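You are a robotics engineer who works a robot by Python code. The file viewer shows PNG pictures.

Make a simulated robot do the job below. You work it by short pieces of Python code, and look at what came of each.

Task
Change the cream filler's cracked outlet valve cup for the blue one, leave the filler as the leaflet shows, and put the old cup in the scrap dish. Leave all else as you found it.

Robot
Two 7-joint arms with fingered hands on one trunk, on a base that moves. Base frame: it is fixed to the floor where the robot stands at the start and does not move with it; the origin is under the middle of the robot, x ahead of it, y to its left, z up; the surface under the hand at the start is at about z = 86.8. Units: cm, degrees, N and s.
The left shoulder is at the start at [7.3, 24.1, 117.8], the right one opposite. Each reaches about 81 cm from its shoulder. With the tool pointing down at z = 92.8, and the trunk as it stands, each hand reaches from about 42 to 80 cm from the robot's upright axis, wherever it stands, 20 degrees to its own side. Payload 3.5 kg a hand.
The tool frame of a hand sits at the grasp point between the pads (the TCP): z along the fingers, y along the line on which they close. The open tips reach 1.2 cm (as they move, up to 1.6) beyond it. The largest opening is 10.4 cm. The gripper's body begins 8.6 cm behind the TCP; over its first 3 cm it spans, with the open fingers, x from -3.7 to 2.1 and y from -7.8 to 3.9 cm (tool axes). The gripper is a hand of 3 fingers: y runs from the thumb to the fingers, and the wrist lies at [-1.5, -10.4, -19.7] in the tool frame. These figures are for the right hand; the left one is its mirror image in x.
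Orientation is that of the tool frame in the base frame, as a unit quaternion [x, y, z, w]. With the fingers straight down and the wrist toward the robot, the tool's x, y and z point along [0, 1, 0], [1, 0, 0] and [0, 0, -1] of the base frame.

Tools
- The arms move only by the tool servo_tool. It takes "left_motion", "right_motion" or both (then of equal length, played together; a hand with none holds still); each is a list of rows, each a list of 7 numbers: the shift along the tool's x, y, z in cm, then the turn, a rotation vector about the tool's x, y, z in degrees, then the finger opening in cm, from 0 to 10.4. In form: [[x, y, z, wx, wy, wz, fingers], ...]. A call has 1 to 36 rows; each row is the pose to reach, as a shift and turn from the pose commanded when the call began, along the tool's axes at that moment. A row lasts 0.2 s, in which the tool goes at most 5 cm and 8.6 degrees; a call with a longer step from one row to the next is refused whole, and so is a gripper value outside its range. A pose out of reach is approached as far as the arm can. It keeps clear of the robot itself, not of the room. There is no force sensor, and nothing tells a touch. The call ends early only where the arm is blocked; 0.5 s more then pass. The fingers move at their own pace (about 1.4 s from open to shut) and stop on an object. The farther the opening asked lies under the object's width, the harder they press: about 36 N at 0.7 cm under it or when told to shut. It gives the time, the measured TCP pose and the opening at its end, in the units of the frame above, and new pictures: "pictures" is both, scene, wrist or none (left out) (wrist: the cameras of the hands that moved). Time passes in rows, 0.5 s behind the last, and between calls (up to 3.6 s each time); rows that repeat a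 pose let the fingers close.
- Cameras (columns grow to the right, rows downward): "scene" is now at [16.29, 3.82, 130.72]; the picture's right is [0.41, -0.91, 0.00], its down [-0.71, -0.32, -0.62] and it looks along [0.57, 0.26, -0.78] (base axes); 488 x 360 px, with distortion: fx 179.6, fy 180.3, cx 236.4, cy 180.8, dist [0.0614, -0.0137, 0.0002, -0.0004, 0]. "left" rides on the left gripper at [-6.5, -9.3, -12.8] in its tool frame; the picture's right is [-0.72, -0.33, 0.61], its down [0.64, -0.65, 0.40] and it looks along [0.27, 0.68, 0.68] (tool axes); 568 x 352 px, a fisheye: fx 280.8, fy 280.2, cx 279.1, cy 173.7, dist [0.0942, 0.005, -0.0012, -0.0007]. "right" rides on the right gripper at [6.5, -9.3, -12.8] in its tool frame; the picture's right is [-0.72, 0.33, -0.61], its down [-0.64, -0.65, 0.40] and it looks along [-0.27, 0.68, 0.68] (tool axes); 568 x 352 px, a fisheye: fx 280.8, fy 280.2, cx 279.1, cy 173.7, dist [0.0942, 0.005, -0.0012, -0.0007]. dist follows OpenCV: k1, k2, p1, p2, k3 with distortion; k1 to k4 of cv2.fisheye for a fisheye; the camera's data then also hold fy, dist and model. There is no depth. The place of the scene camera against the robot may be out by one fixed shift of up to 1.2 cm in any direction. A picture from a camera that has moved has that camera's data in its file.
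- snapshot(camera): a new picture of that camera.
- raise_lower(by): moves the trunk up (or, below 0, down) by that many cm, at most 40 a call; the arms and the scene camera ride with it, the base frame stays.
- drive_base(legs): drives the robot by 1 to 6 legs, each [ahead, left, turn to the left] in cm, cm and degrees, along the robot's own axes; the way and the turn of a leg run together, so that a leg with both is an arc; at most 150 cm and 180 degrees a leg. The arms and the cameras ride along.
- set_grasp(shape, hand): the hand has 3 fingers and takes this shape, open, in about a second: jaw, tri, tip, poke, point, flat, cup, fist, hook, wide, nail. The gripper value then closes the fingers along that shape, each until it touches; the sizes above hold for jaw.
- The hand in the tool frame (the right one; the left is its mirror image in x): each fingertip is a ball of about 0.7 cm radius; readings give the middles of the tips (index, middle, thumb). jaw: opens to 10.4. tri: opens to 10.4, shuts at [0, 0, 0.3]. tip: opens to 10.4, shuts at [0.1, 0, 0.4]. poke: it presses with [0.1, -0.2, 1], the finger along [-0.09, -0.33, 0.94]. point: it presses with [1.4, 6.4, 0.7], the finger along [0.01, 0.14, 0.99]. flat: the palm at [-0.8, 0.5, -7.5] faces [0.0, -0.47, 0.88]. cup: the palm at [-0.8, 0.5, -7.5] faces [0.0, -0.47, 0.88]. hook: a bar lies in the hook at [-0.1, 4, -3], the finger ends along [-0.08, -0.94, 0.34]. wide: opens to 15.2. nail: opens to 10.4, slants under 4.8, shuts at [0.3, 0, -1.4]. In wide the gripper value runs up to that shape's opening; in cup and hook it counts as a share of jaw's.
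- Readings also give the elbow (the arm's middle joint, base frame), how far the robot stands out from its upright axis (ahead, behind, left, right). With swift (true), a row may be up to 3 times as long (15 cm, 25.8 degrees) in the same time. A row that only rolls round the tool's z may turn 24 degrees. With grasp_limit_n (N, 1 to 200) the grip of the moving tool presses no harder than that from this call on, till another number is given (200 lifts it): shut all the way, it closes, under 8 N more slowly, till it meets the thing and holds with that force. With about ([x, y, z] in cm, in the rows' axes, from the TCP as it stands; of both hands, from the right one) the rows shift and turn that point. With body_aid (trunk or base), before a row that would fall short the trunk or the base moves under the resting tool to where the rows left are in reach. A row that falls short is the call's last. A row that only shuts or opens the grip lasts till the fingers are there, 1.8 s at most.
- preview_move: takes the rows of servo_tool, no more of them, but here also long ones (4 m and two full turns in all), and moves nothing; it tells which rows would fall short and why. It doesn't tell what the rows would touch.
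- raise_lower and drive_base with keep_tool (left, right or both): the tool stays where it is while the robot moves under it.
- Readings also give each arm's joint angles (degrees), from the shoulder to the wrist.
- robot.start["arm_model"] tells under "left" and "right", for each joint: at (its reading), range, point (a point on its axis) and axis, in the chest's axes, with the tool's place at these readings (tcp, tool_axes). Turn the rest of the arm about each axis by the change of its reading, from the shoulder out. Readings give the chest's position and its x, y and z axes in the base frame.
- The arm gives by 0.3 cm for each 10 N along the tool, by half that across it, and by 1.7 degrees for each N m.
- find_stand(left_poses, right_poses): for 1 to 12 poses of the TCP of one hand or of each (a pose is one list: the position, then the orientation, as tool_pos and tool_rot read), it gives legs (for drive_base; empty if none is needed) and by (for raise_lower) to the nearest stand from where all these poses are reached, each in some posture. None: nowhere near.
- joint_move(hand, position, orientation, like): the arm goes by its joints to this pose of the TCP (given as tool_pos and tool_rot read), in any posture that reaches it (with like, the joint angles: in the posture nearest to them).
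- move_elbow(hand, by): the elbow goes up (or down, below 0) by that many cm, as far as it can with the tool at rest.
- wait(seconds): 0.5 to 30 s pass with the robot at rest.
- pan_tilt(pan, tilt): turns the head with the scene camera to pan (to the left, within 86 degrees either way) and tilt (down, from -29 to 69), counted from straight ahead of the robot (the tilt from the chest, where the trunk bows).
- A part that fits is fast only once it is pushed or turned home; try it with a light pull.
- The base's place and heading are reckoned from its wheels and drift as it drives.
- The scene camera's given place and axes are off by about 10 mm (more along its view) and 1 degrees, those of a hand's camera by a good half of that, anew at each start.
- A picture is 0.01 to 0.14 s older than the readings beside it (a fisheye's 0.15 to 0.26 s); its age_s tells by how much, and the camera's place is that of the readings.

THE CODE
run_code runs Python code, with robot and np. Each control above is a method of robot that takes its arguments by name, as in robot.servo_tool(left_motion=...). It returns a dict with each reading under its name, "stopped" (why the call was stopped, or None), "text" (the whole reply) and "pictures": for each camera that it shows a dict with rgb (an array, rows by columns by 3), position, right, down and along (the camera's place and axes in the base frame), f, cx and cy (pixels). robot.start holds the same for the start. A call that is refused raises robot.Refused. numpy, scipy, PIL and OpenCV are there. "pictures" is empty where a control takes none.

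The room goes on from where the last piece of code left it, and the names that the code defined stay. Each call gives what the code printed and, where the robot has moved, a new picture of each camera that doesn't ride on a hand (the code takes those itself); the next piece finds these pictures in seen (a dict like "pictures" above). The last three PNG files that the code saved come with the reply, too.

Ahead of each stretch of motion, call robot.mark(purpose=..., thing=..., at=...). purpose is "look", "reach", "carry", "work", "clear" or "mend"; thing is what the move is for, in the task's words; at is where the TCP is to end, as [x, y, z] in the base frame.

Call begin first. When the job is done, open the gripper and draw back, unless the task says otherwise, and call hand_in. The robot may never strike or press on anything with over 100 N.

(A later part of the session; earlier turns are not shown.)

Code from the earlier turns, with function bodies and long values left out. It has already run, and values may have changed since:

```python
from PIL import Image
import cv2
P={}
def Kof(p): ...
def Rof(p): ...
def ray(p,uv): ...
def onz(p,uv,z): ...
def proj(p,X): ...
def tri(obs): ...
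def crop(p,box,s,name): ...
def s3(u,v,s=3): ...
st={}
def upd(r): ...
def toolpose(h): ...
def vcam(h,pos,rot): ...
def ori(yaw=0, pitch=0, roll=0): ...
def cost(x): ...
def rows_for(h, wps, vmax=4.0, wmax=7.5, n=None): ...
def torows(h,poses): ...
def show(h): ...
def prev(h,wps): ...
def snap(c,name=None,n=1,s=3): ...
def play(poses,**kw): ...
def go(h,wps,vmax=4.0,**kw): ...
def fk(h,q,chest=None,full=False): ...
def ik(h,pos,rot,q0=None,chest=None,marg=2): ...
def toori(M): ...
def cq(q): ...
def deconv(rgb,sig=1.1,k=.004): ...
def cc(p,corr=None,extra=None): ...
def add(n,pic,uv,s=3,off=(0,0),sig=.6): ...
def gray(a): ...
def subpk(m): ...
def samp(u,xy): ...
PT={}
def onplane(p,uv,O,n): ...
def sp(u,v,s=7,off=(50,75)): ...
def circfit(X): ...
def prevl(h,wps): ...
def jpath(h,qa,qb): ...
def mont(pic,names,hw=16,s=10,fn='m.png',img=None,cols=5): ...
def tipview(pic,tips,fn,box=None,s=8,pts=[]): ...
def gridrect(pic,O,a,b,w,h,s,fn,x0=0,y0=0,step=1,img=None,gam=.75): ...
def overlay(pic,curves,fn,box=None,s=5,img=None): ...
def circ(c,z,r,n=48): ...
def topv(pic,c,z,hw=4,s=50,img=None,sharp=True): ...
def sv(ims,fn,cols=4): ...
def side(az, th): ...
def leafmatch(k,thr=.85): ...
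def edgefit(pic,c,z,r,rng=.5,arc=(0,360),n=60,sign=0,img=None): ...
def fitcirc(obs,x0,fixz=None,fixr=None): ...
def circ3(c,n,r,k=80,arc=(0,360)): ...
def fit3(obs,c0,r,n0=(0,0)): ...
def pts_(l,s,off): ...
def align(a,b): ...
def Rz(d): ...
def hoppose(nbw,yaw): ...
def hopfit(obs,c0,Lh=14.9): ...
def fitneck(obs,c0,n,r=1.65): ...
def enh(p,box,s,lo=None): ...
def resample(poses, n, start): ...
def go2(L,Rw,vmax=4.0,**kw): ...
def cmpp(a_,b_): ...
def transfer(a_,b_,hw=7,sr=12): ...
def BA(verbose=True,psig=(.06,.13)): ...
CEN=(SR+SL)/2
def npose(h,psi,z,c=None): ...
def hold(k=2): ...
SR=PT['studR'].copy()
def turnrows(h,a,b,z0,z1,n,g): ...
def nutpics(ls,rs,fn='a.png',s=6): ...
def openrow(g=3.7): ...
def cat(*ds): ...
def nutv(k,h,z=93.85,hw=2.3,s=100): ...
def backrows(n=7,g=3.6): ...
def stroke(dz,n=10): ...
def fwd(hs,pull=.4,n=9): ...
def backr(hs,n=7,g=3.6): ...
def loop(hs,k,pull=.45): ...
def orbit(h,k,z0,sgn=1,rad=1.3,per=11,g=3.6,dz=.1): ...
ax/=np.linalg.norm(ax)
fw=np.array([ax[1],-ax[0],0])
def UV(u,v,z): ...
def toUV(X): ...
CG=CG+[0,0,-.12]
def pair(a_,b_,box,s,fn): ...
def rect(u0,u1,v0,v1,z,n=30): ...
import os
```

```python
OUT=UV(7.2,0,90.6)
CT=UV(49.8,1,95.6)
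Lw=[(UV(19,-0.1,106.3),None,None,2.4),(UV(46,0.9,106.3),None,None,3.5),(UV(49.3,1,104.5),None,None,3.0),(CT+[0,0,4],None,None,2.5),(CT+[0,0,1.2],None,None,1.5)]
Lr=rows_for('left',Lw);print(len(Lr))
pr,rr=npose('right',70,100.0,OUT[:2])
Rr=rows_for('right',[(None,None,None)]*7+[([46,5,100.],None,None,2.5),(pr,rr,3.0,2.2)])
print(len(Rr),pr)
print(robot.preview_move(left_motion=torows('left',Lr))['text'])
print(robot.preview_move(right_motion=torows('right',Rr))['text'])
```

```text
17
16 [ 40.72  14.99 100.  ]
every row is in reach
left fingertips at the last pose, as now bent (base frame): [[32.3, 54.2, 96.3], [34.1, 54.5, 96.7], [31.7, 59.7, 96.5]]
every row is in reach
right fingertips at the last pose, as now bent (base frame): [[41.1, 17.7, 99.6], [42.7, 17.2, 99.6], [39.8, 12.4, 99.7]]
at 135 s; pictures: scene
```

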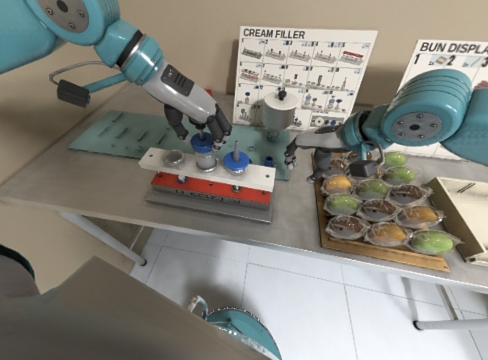

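```python
s=cc('s_b')
print(toUV(onz(s,(730/5-.5,90+548/5-.5),87.3)),toUV(onz(s,(1355/5-.5,90+660/5-.5),87.3)))
print('cover corners',toUV(onz(s,(692/5-.5,90+362/5-.5),98.0)),toUV(onz(s,(1368/5-.5,90+478/5-.5),98.0)))
CT=UV(50.3,1,95.6)
Lw=[(UV(19,-0.1,106.3),None,None,2.4),(UV(46.5,0.9,106.3),None,None,3.5),(UV(49.8,1,104.5),None,None,3.0),(CT+[0,0,4],None,None,2.5),(CT+[0,0,1.2],None,None,1.5)]
Lr=rows_for('left',Lw+hold(1))
print(robot.preview_move(left_motion=torows('left',Lr))['text'])
```

```text
[31.02 -5.84 87.3 ] [-2.7  -5.71 87.3 ]
cover corners [30.39 -2.17 98.  ] [-1.41 -2.58 98.  ]
every row is in reach
left fingertips at the last pose, as now bent (base frame): [[32.2, 54.7, 96.3], [34.0, 55.0, 96.7], [31.5, 60.2, 96.5]]
at 135 s; pictures: scene
```

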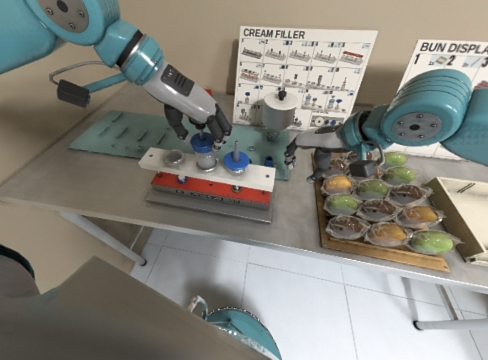

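```python
CT=UV(50.0,1,95.6)
Lw=[(UV(19,-0.1,106.3),None,None,2.4),(UV(46.2,0.9,106.3),None,None,3.5),(UV(49.5,1,104.5),None,None,3.0),(CT+[0,0,4],None,None,2.5),(CT+[0,0,1.2],None,None,1.5)]
Lr=rows_for('left',Lw+hold(1))
robot.mark(purpose='carry',thing='cover with pump and nozzle',at=list(map(float,CT)))
r=play({'left':Lr,'right':Rr})
snap('scene','s40',n=8,s=0);snap('left','l40',n=3,s=2.5);snap('right','r40',n=6,s=2.5)
crop(P['s40'],(0,90,300,260),5,'z2.png')
```

```text
left pos [32.44 56.85 96.85] err [ 0.2  -0.03  0.05] rerr [ 0.03 -0.01 -0.02] open 3.62 J [84.6, 105.2, -82.0, 84.4, 133.0, -81.1, -106.9]
right pos [ 40.77  15.03 100.06] err [0.05 0.04 0.06] rerr [-0.04 -0.23  0.08] open 3.14 J [101.2, 4.1, -87.5, 98.4, 75.6, -59.1, 28.8]
at 140 s; pictures: scene, l40.png, r40.png, z2.png
```

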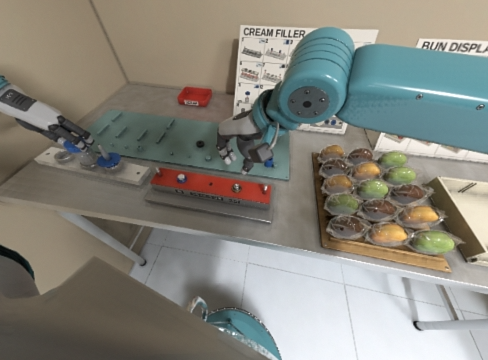

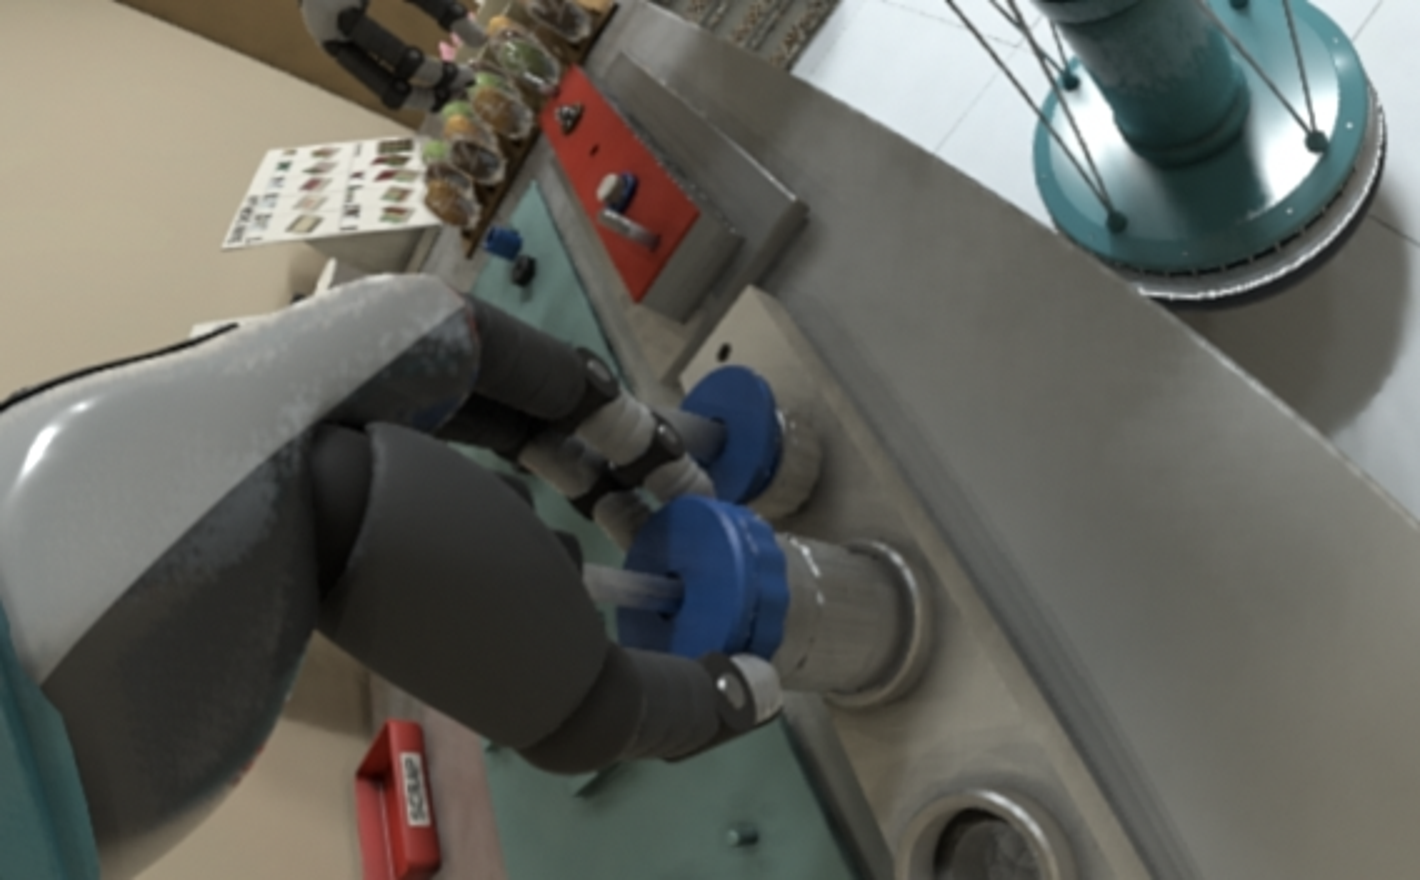

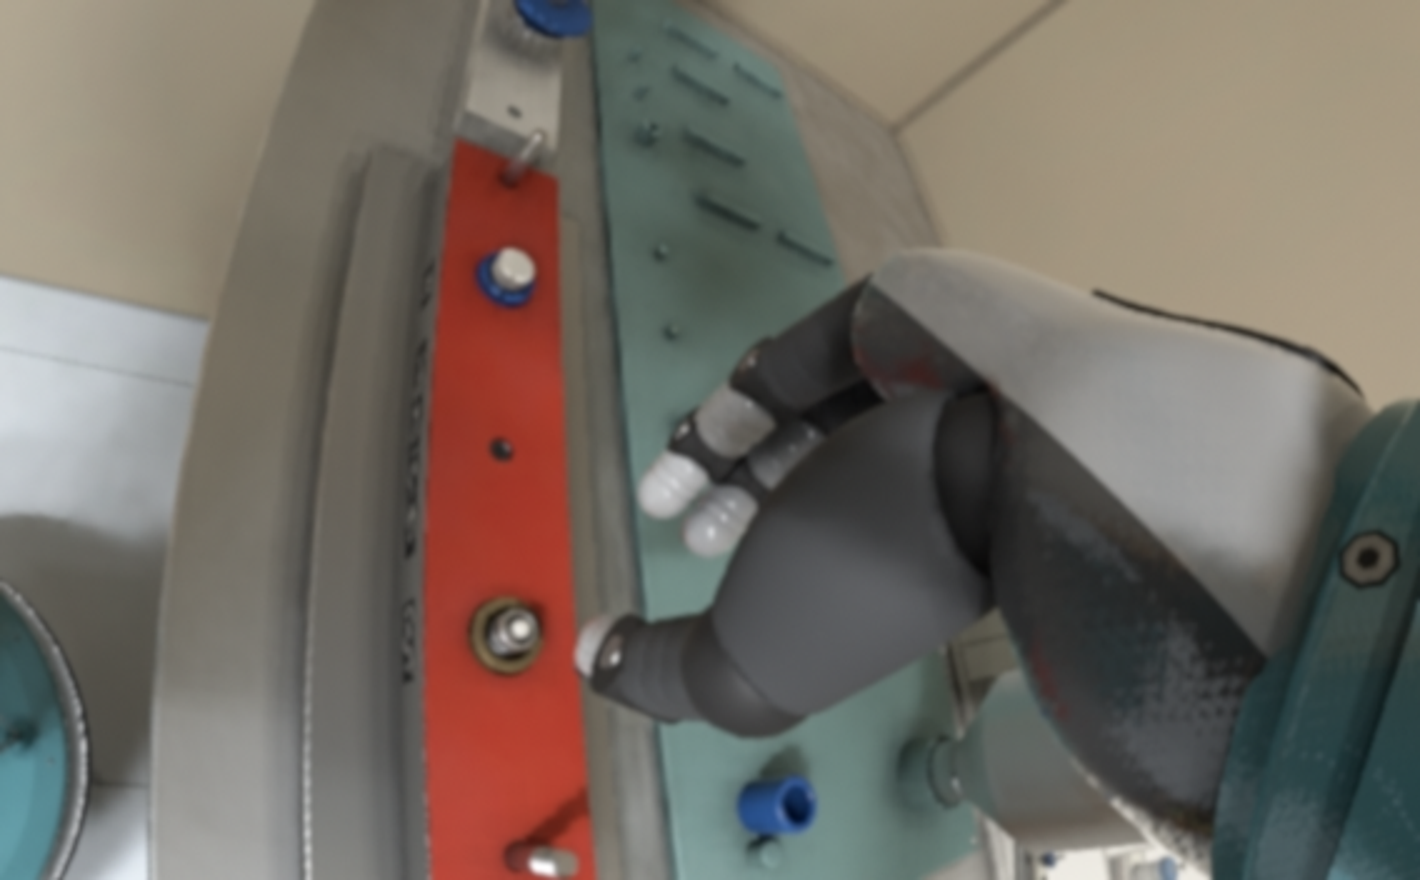

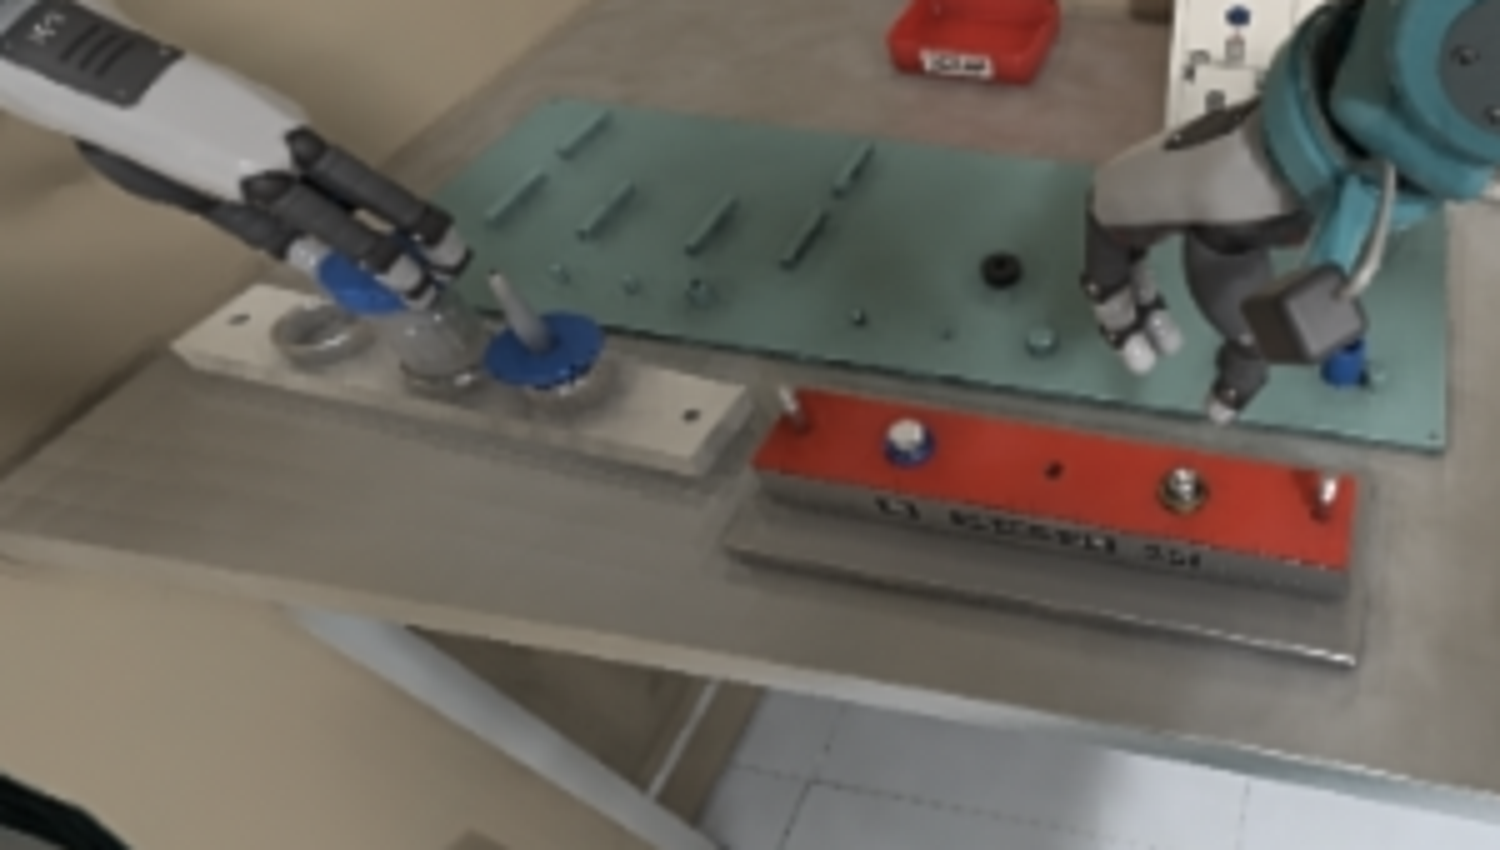

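```python
snap('right','r40',n=20,s=0);snap('left','l40',n=12,s=0)
d=deconv(P['r40']['rgb'],1.,.004)
a=Image.fromarray(d).crop((178,228,230,280)).resize((832,832),Image.BICUBIC)
b=Image.fromarray(d).crop((178,86,230,138)).resize((832,832),Image.BICUBIC)
Image.fromarray(np.hstack([np.array(a),np.array(b)])).save('z1.png')
crop(P['l40'],(185,20,285,120),10,'z2.png')
a=Image.fromarray(d).crop((285,297,337,349)).resize((832,832),Image.BICUBIC)
b=Image.fromarray(P['s40']['rgb']).crop((223,175,249,201)).resize((832,832),Image.BICUBIC)
Image.fromarray(np.hstack([np.array(a),np.array(b)])).save('z3.png')
```

```text
at 140 s; pictures: z1.png, z2.png, z3.png
```

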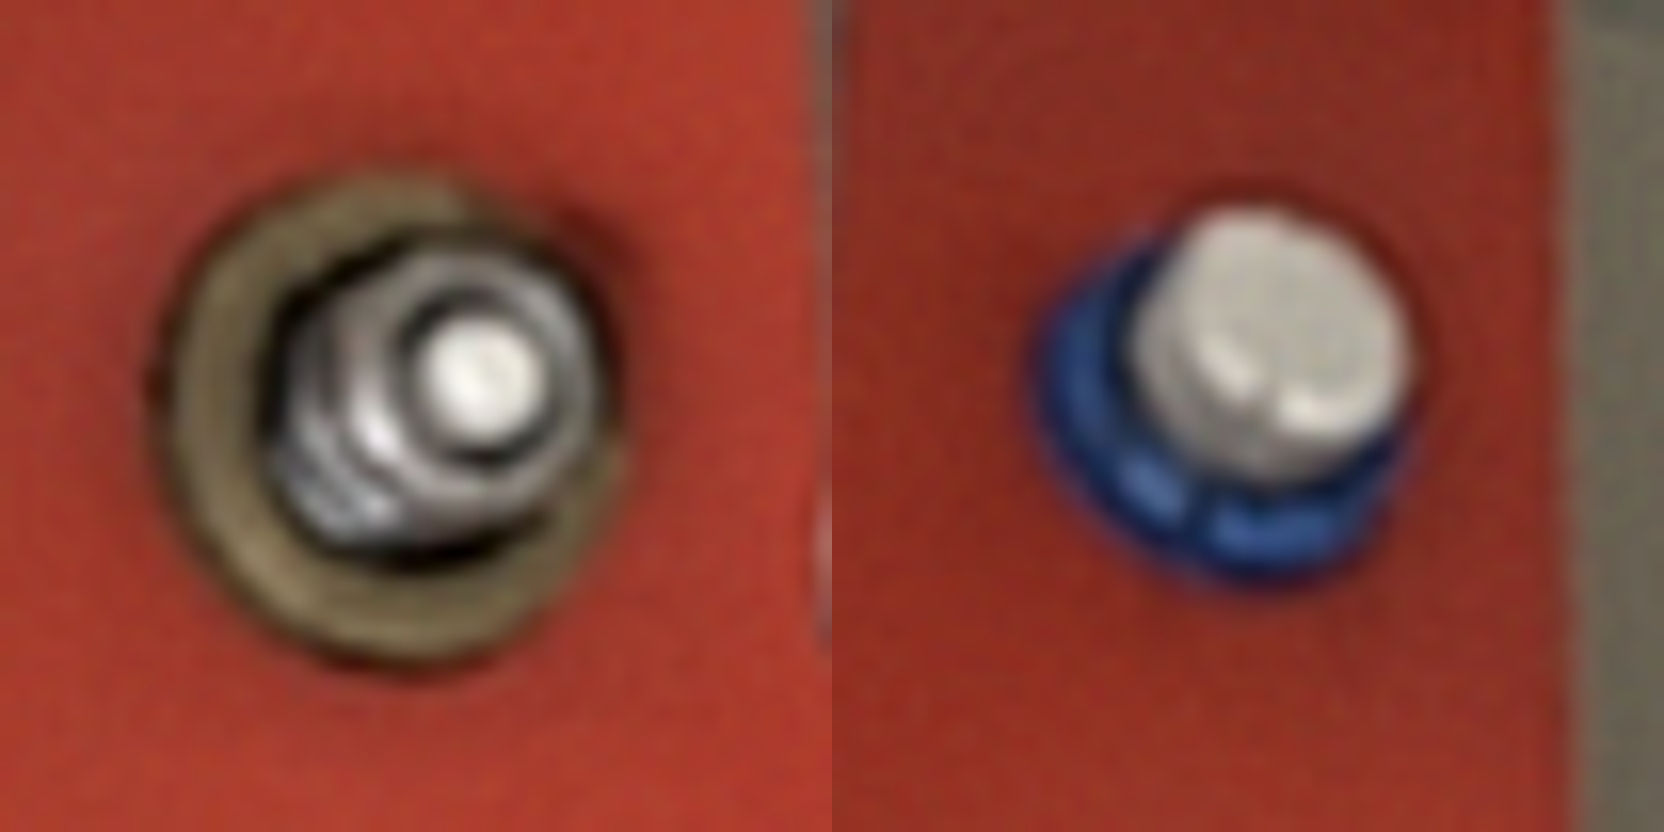

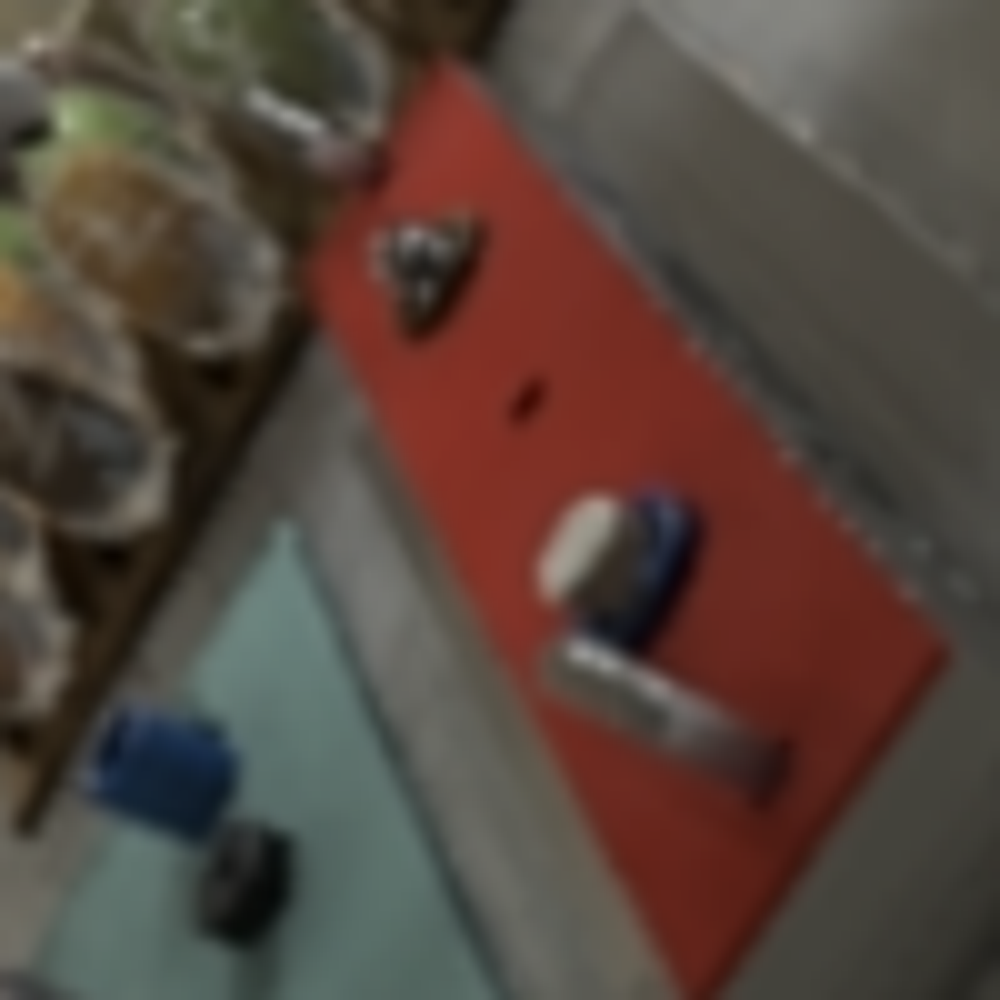

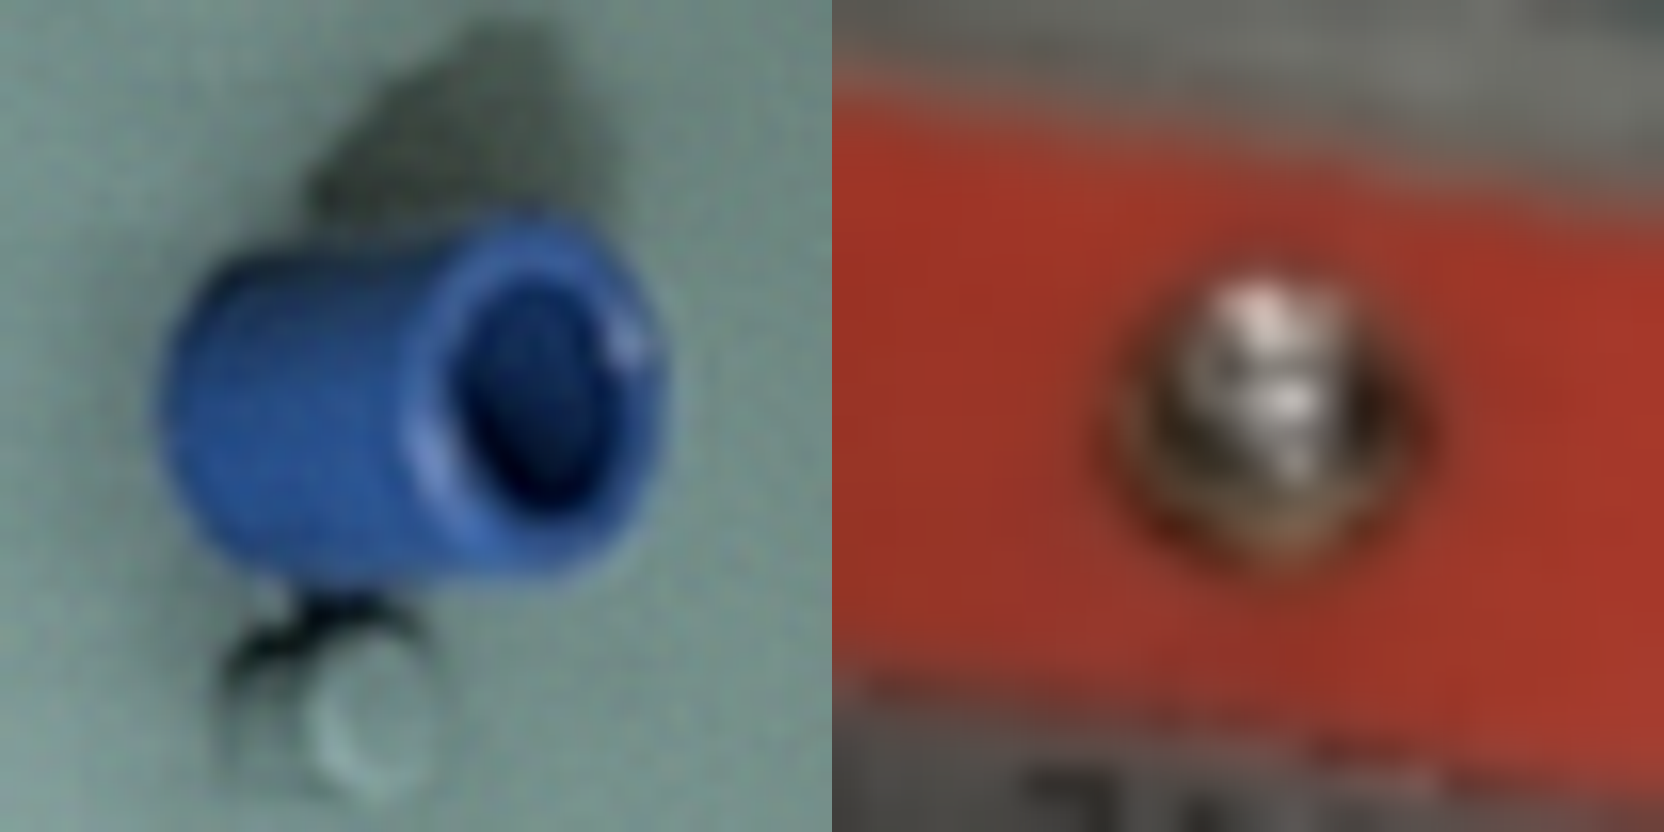

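```python
uvrect=rect
def rect(p,O,a,b,w,h,s,img=None):
    xs=(np.arange(int(w*s))+.5)/s;ys=(np.arange(int(h*s))+.5)/s
    X=O+xs[None,:,None]*np.array(a)+ys[:,None,None]*np.array(b)
    u=proj(p,X.reshape(-1,3)).reshape(len(ys),len(xs),2).astype(np.float32)
    return cv2.remap(p['rgb'] if img is None else img,u[...,0],u[...,1],cv2.INTER_CUBIC),u
DR=deconv(P['r40']['rgb'],1.,.004)
pl=[PT[k][None] for k in ['studR','studL','cuptop','pegR','baseNL','pegL','pinL','sockL','bigring','baseNR']]
overlay('r40',pl,'z1.png',box=(120,0,400,352),s=5,img=DR)
overlay('l40',pl,'z2.png',box=(180,0,340,160),s=10)
overlay('s40',pl,'z3.png',box=(130,150,300,230),s=11)
```

```text
at 140 s; pictures: z1.png, z2.png, z3.png
```

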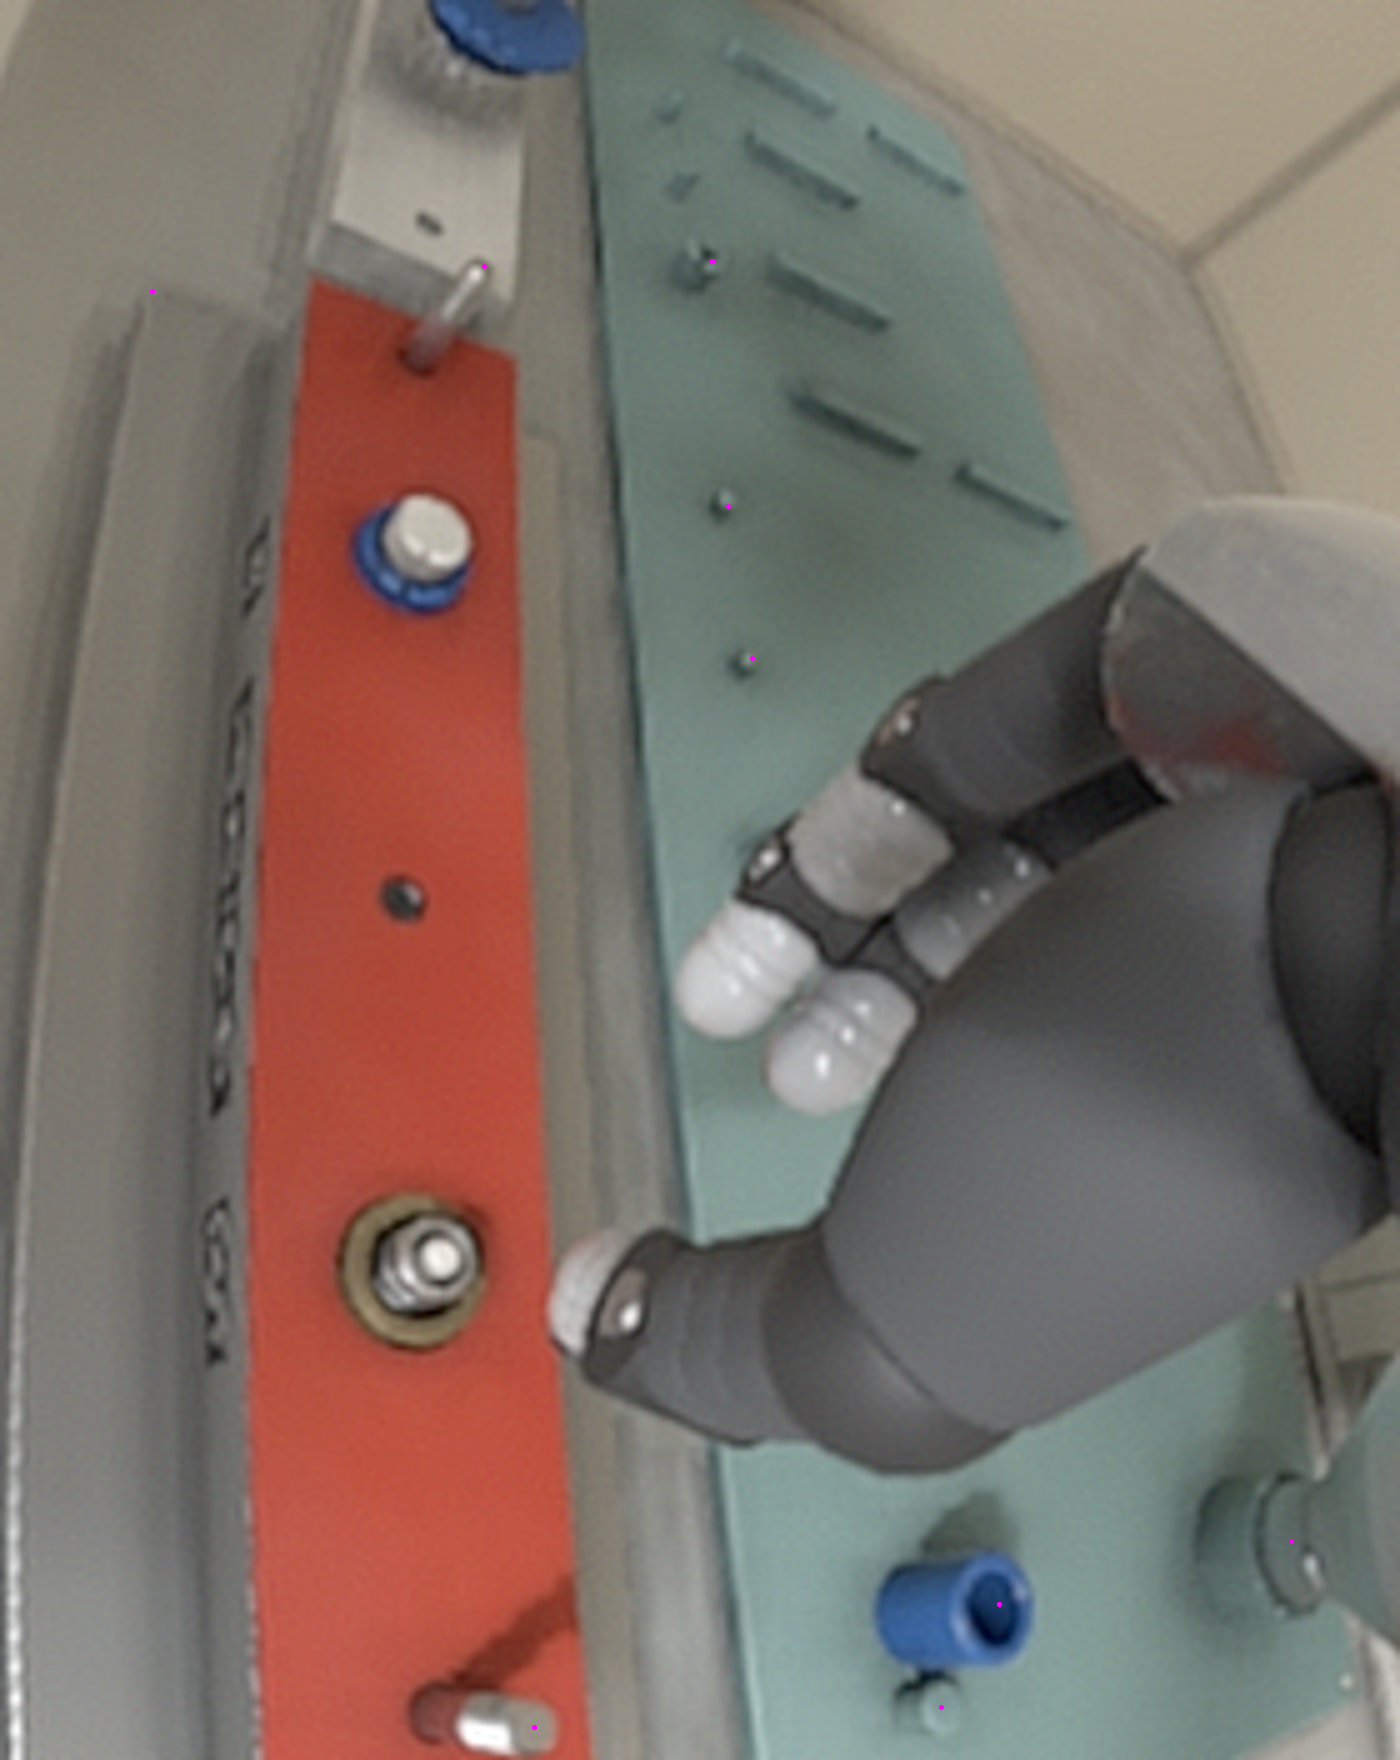

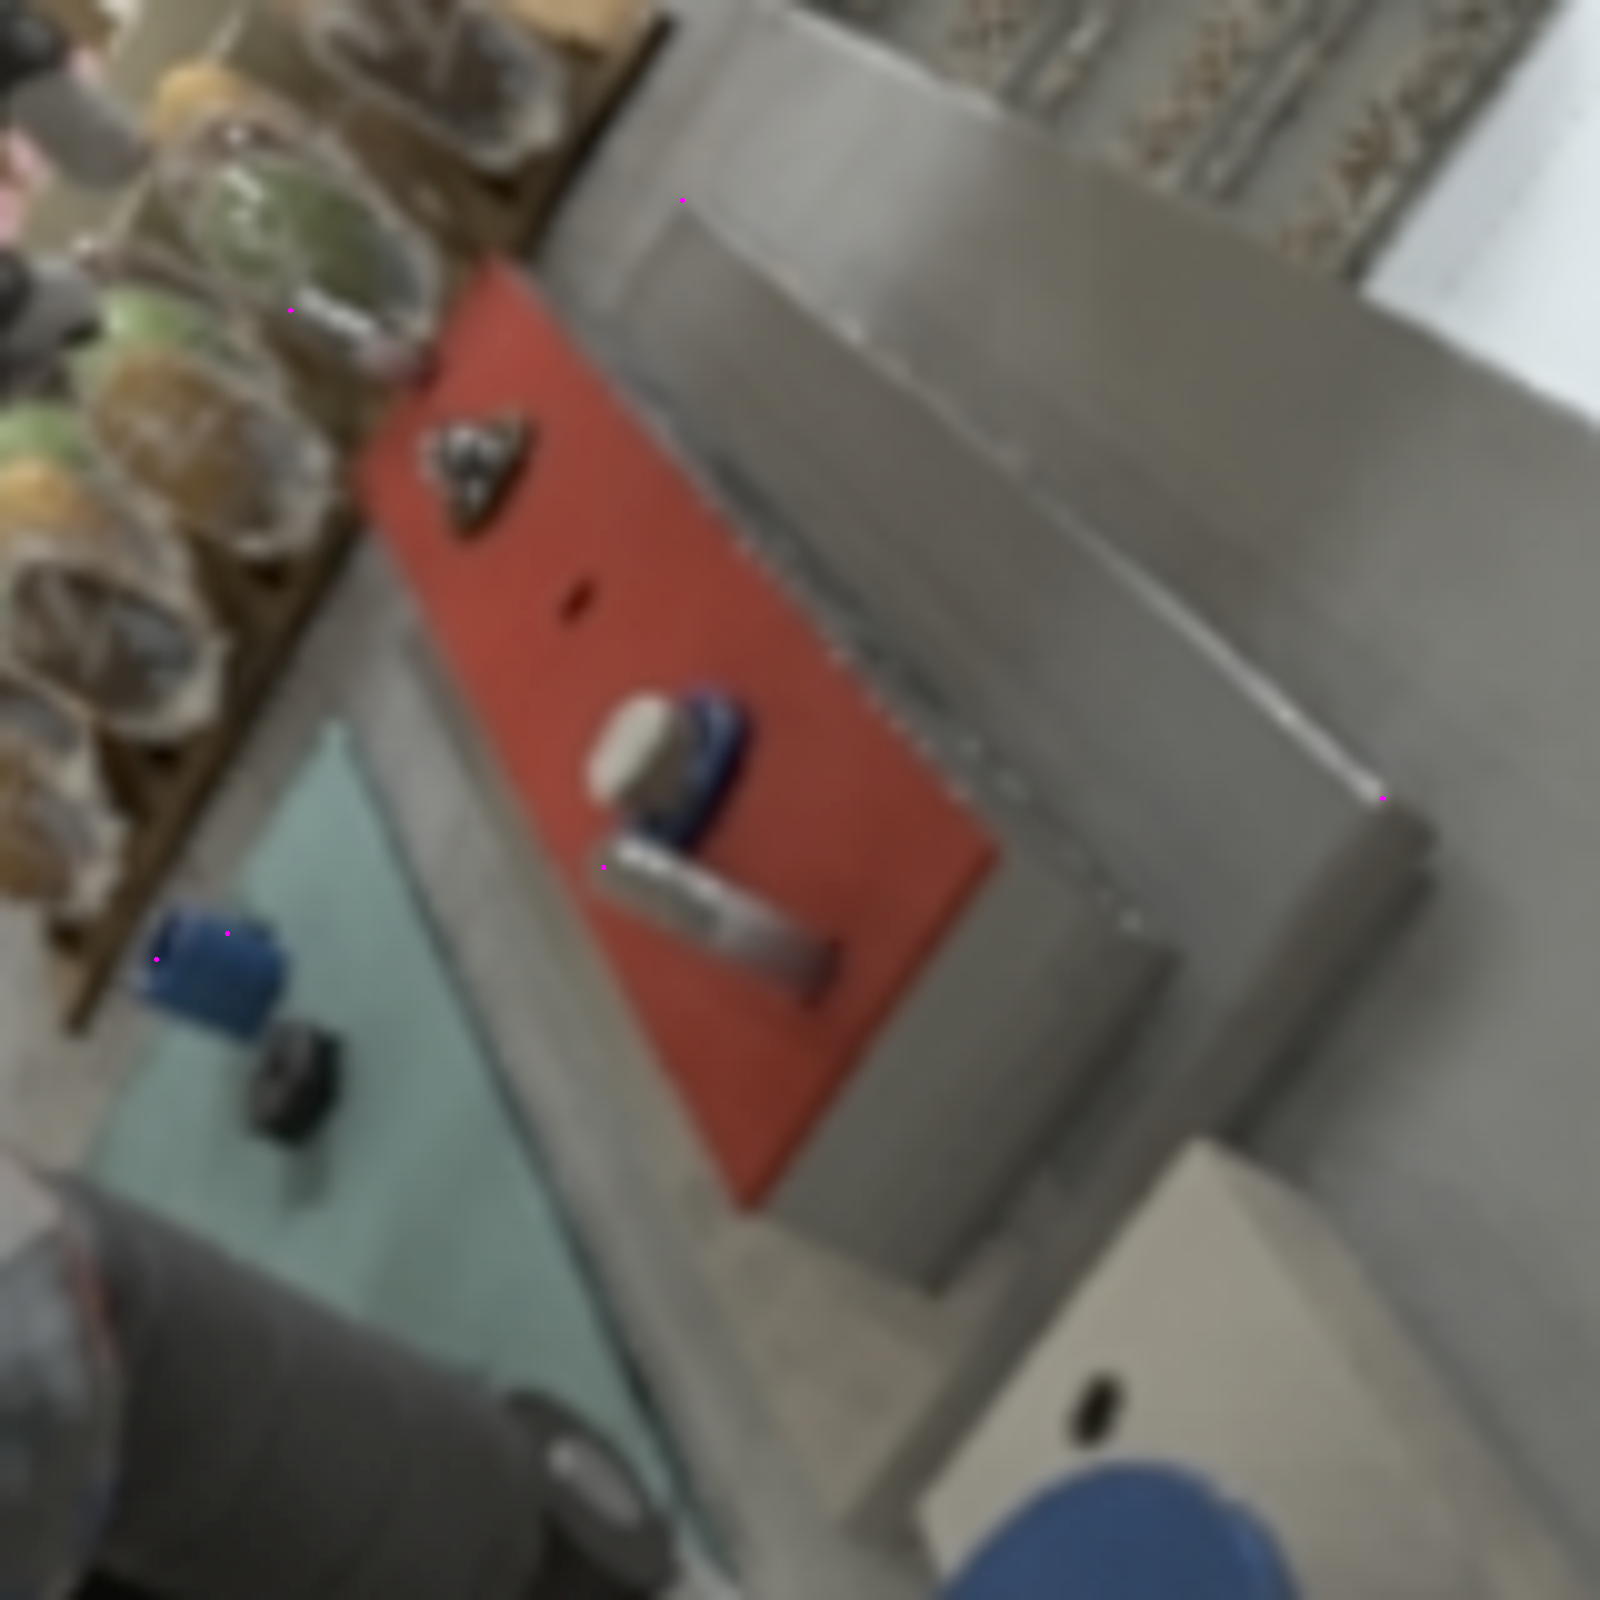

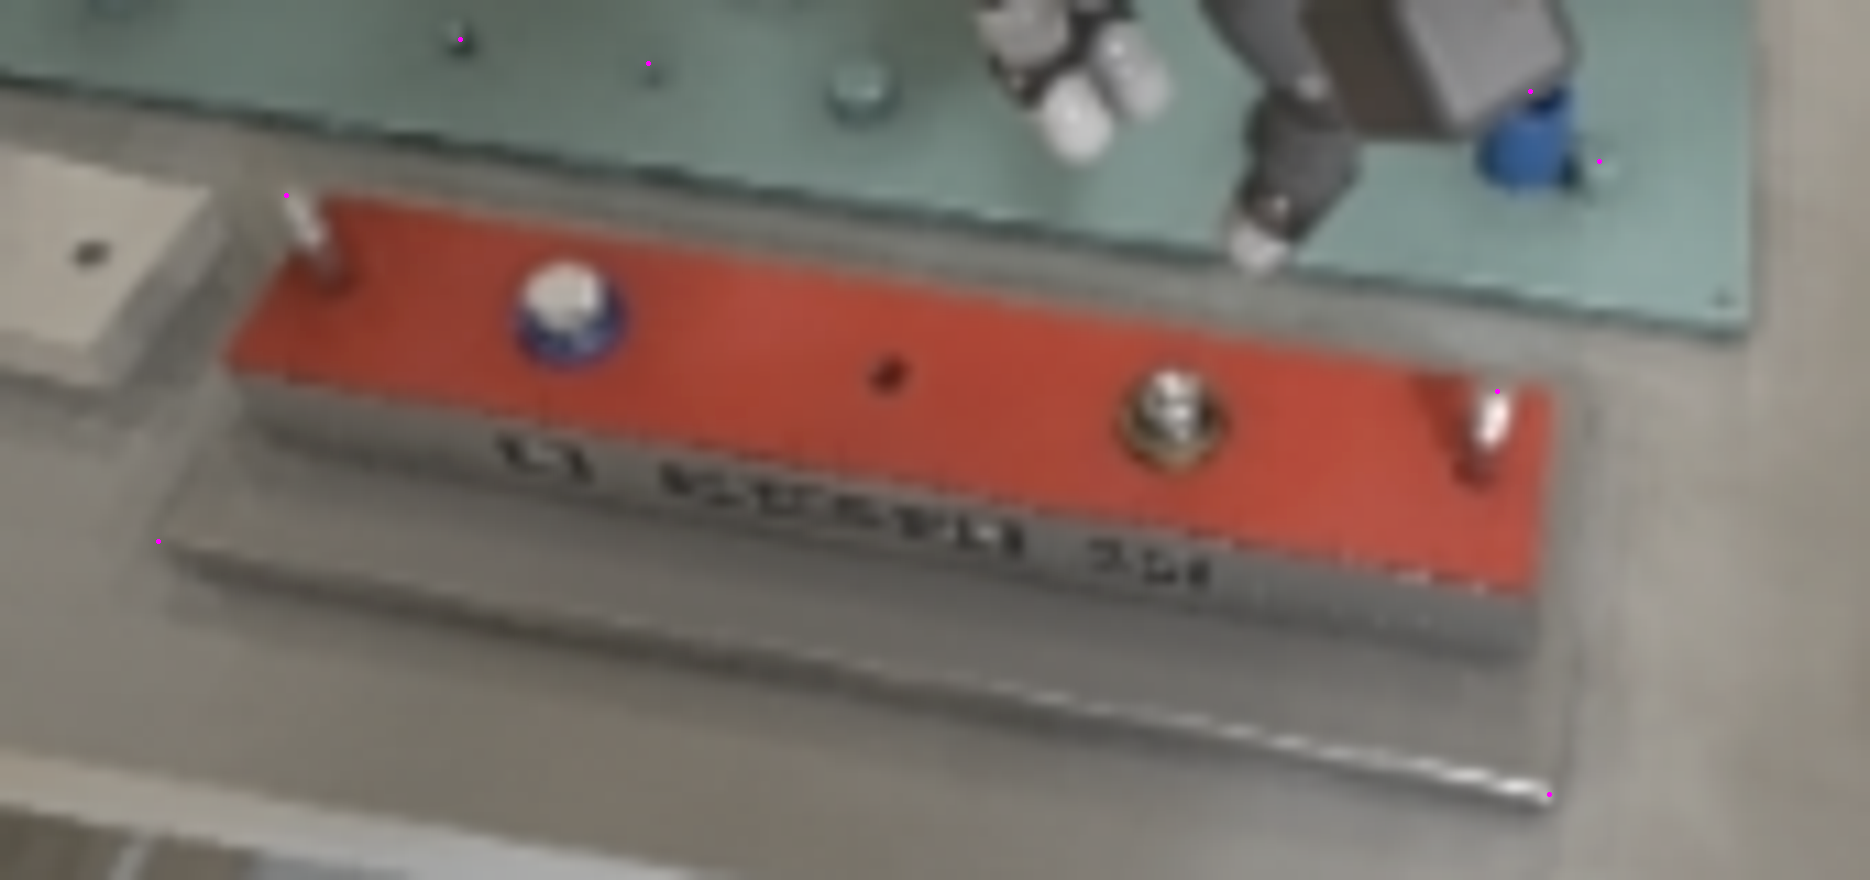

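```python
for n,uv in dict(gNL=(313,278),gFL=(515,358),gmid=(403,898),studL=(480,270),studR=(534,1728),cuptop=(993,1605),pegR=(941,1710),stem=(439,1257),inpop=(433,530),pegL=(724,501),pinL=(747,660)).items(): add(n,'r40',uv,5,(120,0),.5)
for n,uv in dict(gNR=(495,252),gNL=(998,848),gFL=(742,1218),gFR=(350,465),gmid=(577,600),inpop=(630,748),studL=(606,865),baseNL=(1385,797),baseNR=(682,203),matNR=(335,720)).items(): add(n,'l40',uv,10,(180,0),.6)
for n,uv in dict(gNL=(225,362),gFL=(325,195),gFR=(1552,385),gNR=(1532,590),gmid=(888,374),inpop=(562,288),stem=(1171,385),baseNR=(1550,796),baseNL=(160,541),matNR=(1750,327),matstudNR=(1720,295),studR=(1497,393)).items(): add(n,'s40',uv,11,(130,150),.6)
import io,contextlib
with contextlib.redirect_stdout(io.StringIO()) as f: BA()
for l in f.getvalue().splitlines():
    if l.startswith(('cost','r40','l40','s40','g','stem','inpop','stud','cuptop','pegR')): print(l)
for n in ['gNL','gFL','gNR','gFR','gmid','stem','inpop']: print(n,toUV(PT[n]))
```

```text
cost 94.54056844512155 878
l40 rms 0.20 [-0.01  0.01 -0.   -0.01 -0.04 -0.02] []
r40 rms 0.24 [ 0.01 -0.02 -0.01  0.    0.08  0.03] []
s40 rms 0.25 [-0.    0.01  0.   -0.04 -0.02  0.01] []
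cuptop [56.27 11.03 89.6 ] [0.1  0.07 0.15]
pegR [56.38  8.71 87.76] [0.13 0.08 0.18]
studR [42.49  7.94 94.13] [0.06 0.06 0.12]
studL [36.1  35.64 94.11] [0.05 0.05 0.12]
gNL [33.05 36.55 90.73] [0.07 0.1  0.13]
gFL [38.48 37.87 90.73] [0.08 0.1  0.13]
gmid [39.28 21.78 90.9 ] [0.07 0.08 0.15]
stem [40.68 14.86 92.52] [0.33 0.24 0.76]
inpop [37.51 29.59 92.06] [0.07 0.09 0.14]
gNR [40.04  5.84 90.77] [0.14 0.16 0.19]
gFR [45.35  7.14 91.11] [0.16 0.17 0.2 ]
gNL [30.01 -2.76 90.73]
gFL [30.08  2.82 90.73]
gNR [-1.48 -2.84 90.77]
gFR [-1.41  2.62 91.11]
gmid [14.22 -0.   90.9 ]
stem [ 7.16 -0.2  92.52]
inpop [22.23  0.02 92.06]
at 140 s; pictures: none, as the robot has not moved
```

```python
def multi(pics,curves,c,hw=1.9,S=600,fn='z1.png',imgs={},gam=.8):
    out=[]
    for k in pics:
        p=cc(k);u=proj(p,c);d=np.linalg.norm(np.array(c)-p['position']);w=int(np.ceil(hw/d*p['f']*1.1))
        box=(int(u[0])-w,int(u[1])-w,int(u[0])+w,int(u[1])+w)
        img=deconv(p['rgb'],1.,.005) if p['cam']=='right' else deconv(p['rgb'],.6,.02)
        t=overlay(k,curves,None,box=box,s=S/(2*w),img=img);out.append(cv2.resize(t,(S,S)))
    t=np.hstack(out)
    if fn: Image.fromarray(t).save(fn)
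    return t
IN=PT['inpop'][:2];OC=UV(7.2,0,0)[:2]
a=multi(['r40','l40','s40'],[circ(IN,91.1,1.13),circ(IN,90.8,1.13,24),circ(IN,92.06,.75)],[*IN,91.3],fn=None)
b=multi(['r40','l40','s40'],[circ(OC,91.1,1.13),circ(OC,90.8,1.13,24),circ(OC,92.2,.65),circ(OC,92.3,.27,12)],[*OC,91.3],fn=None)
Image.fromarray(np.vstack([a,b])).save('z1.png')
BC=PT['cuptop'][:2]
multi(['r40','l40','s40'],[circ(BC,89.6,1.13),circ(BC,89.6,.8),circ(BC,86.8,1.13,24)],[*BC,88.2],hw=2.4,fn='z2.png');print(OC)
```

```text
[40.86 14.94]
at 140 s; pictures: z1.png, z2.png
```

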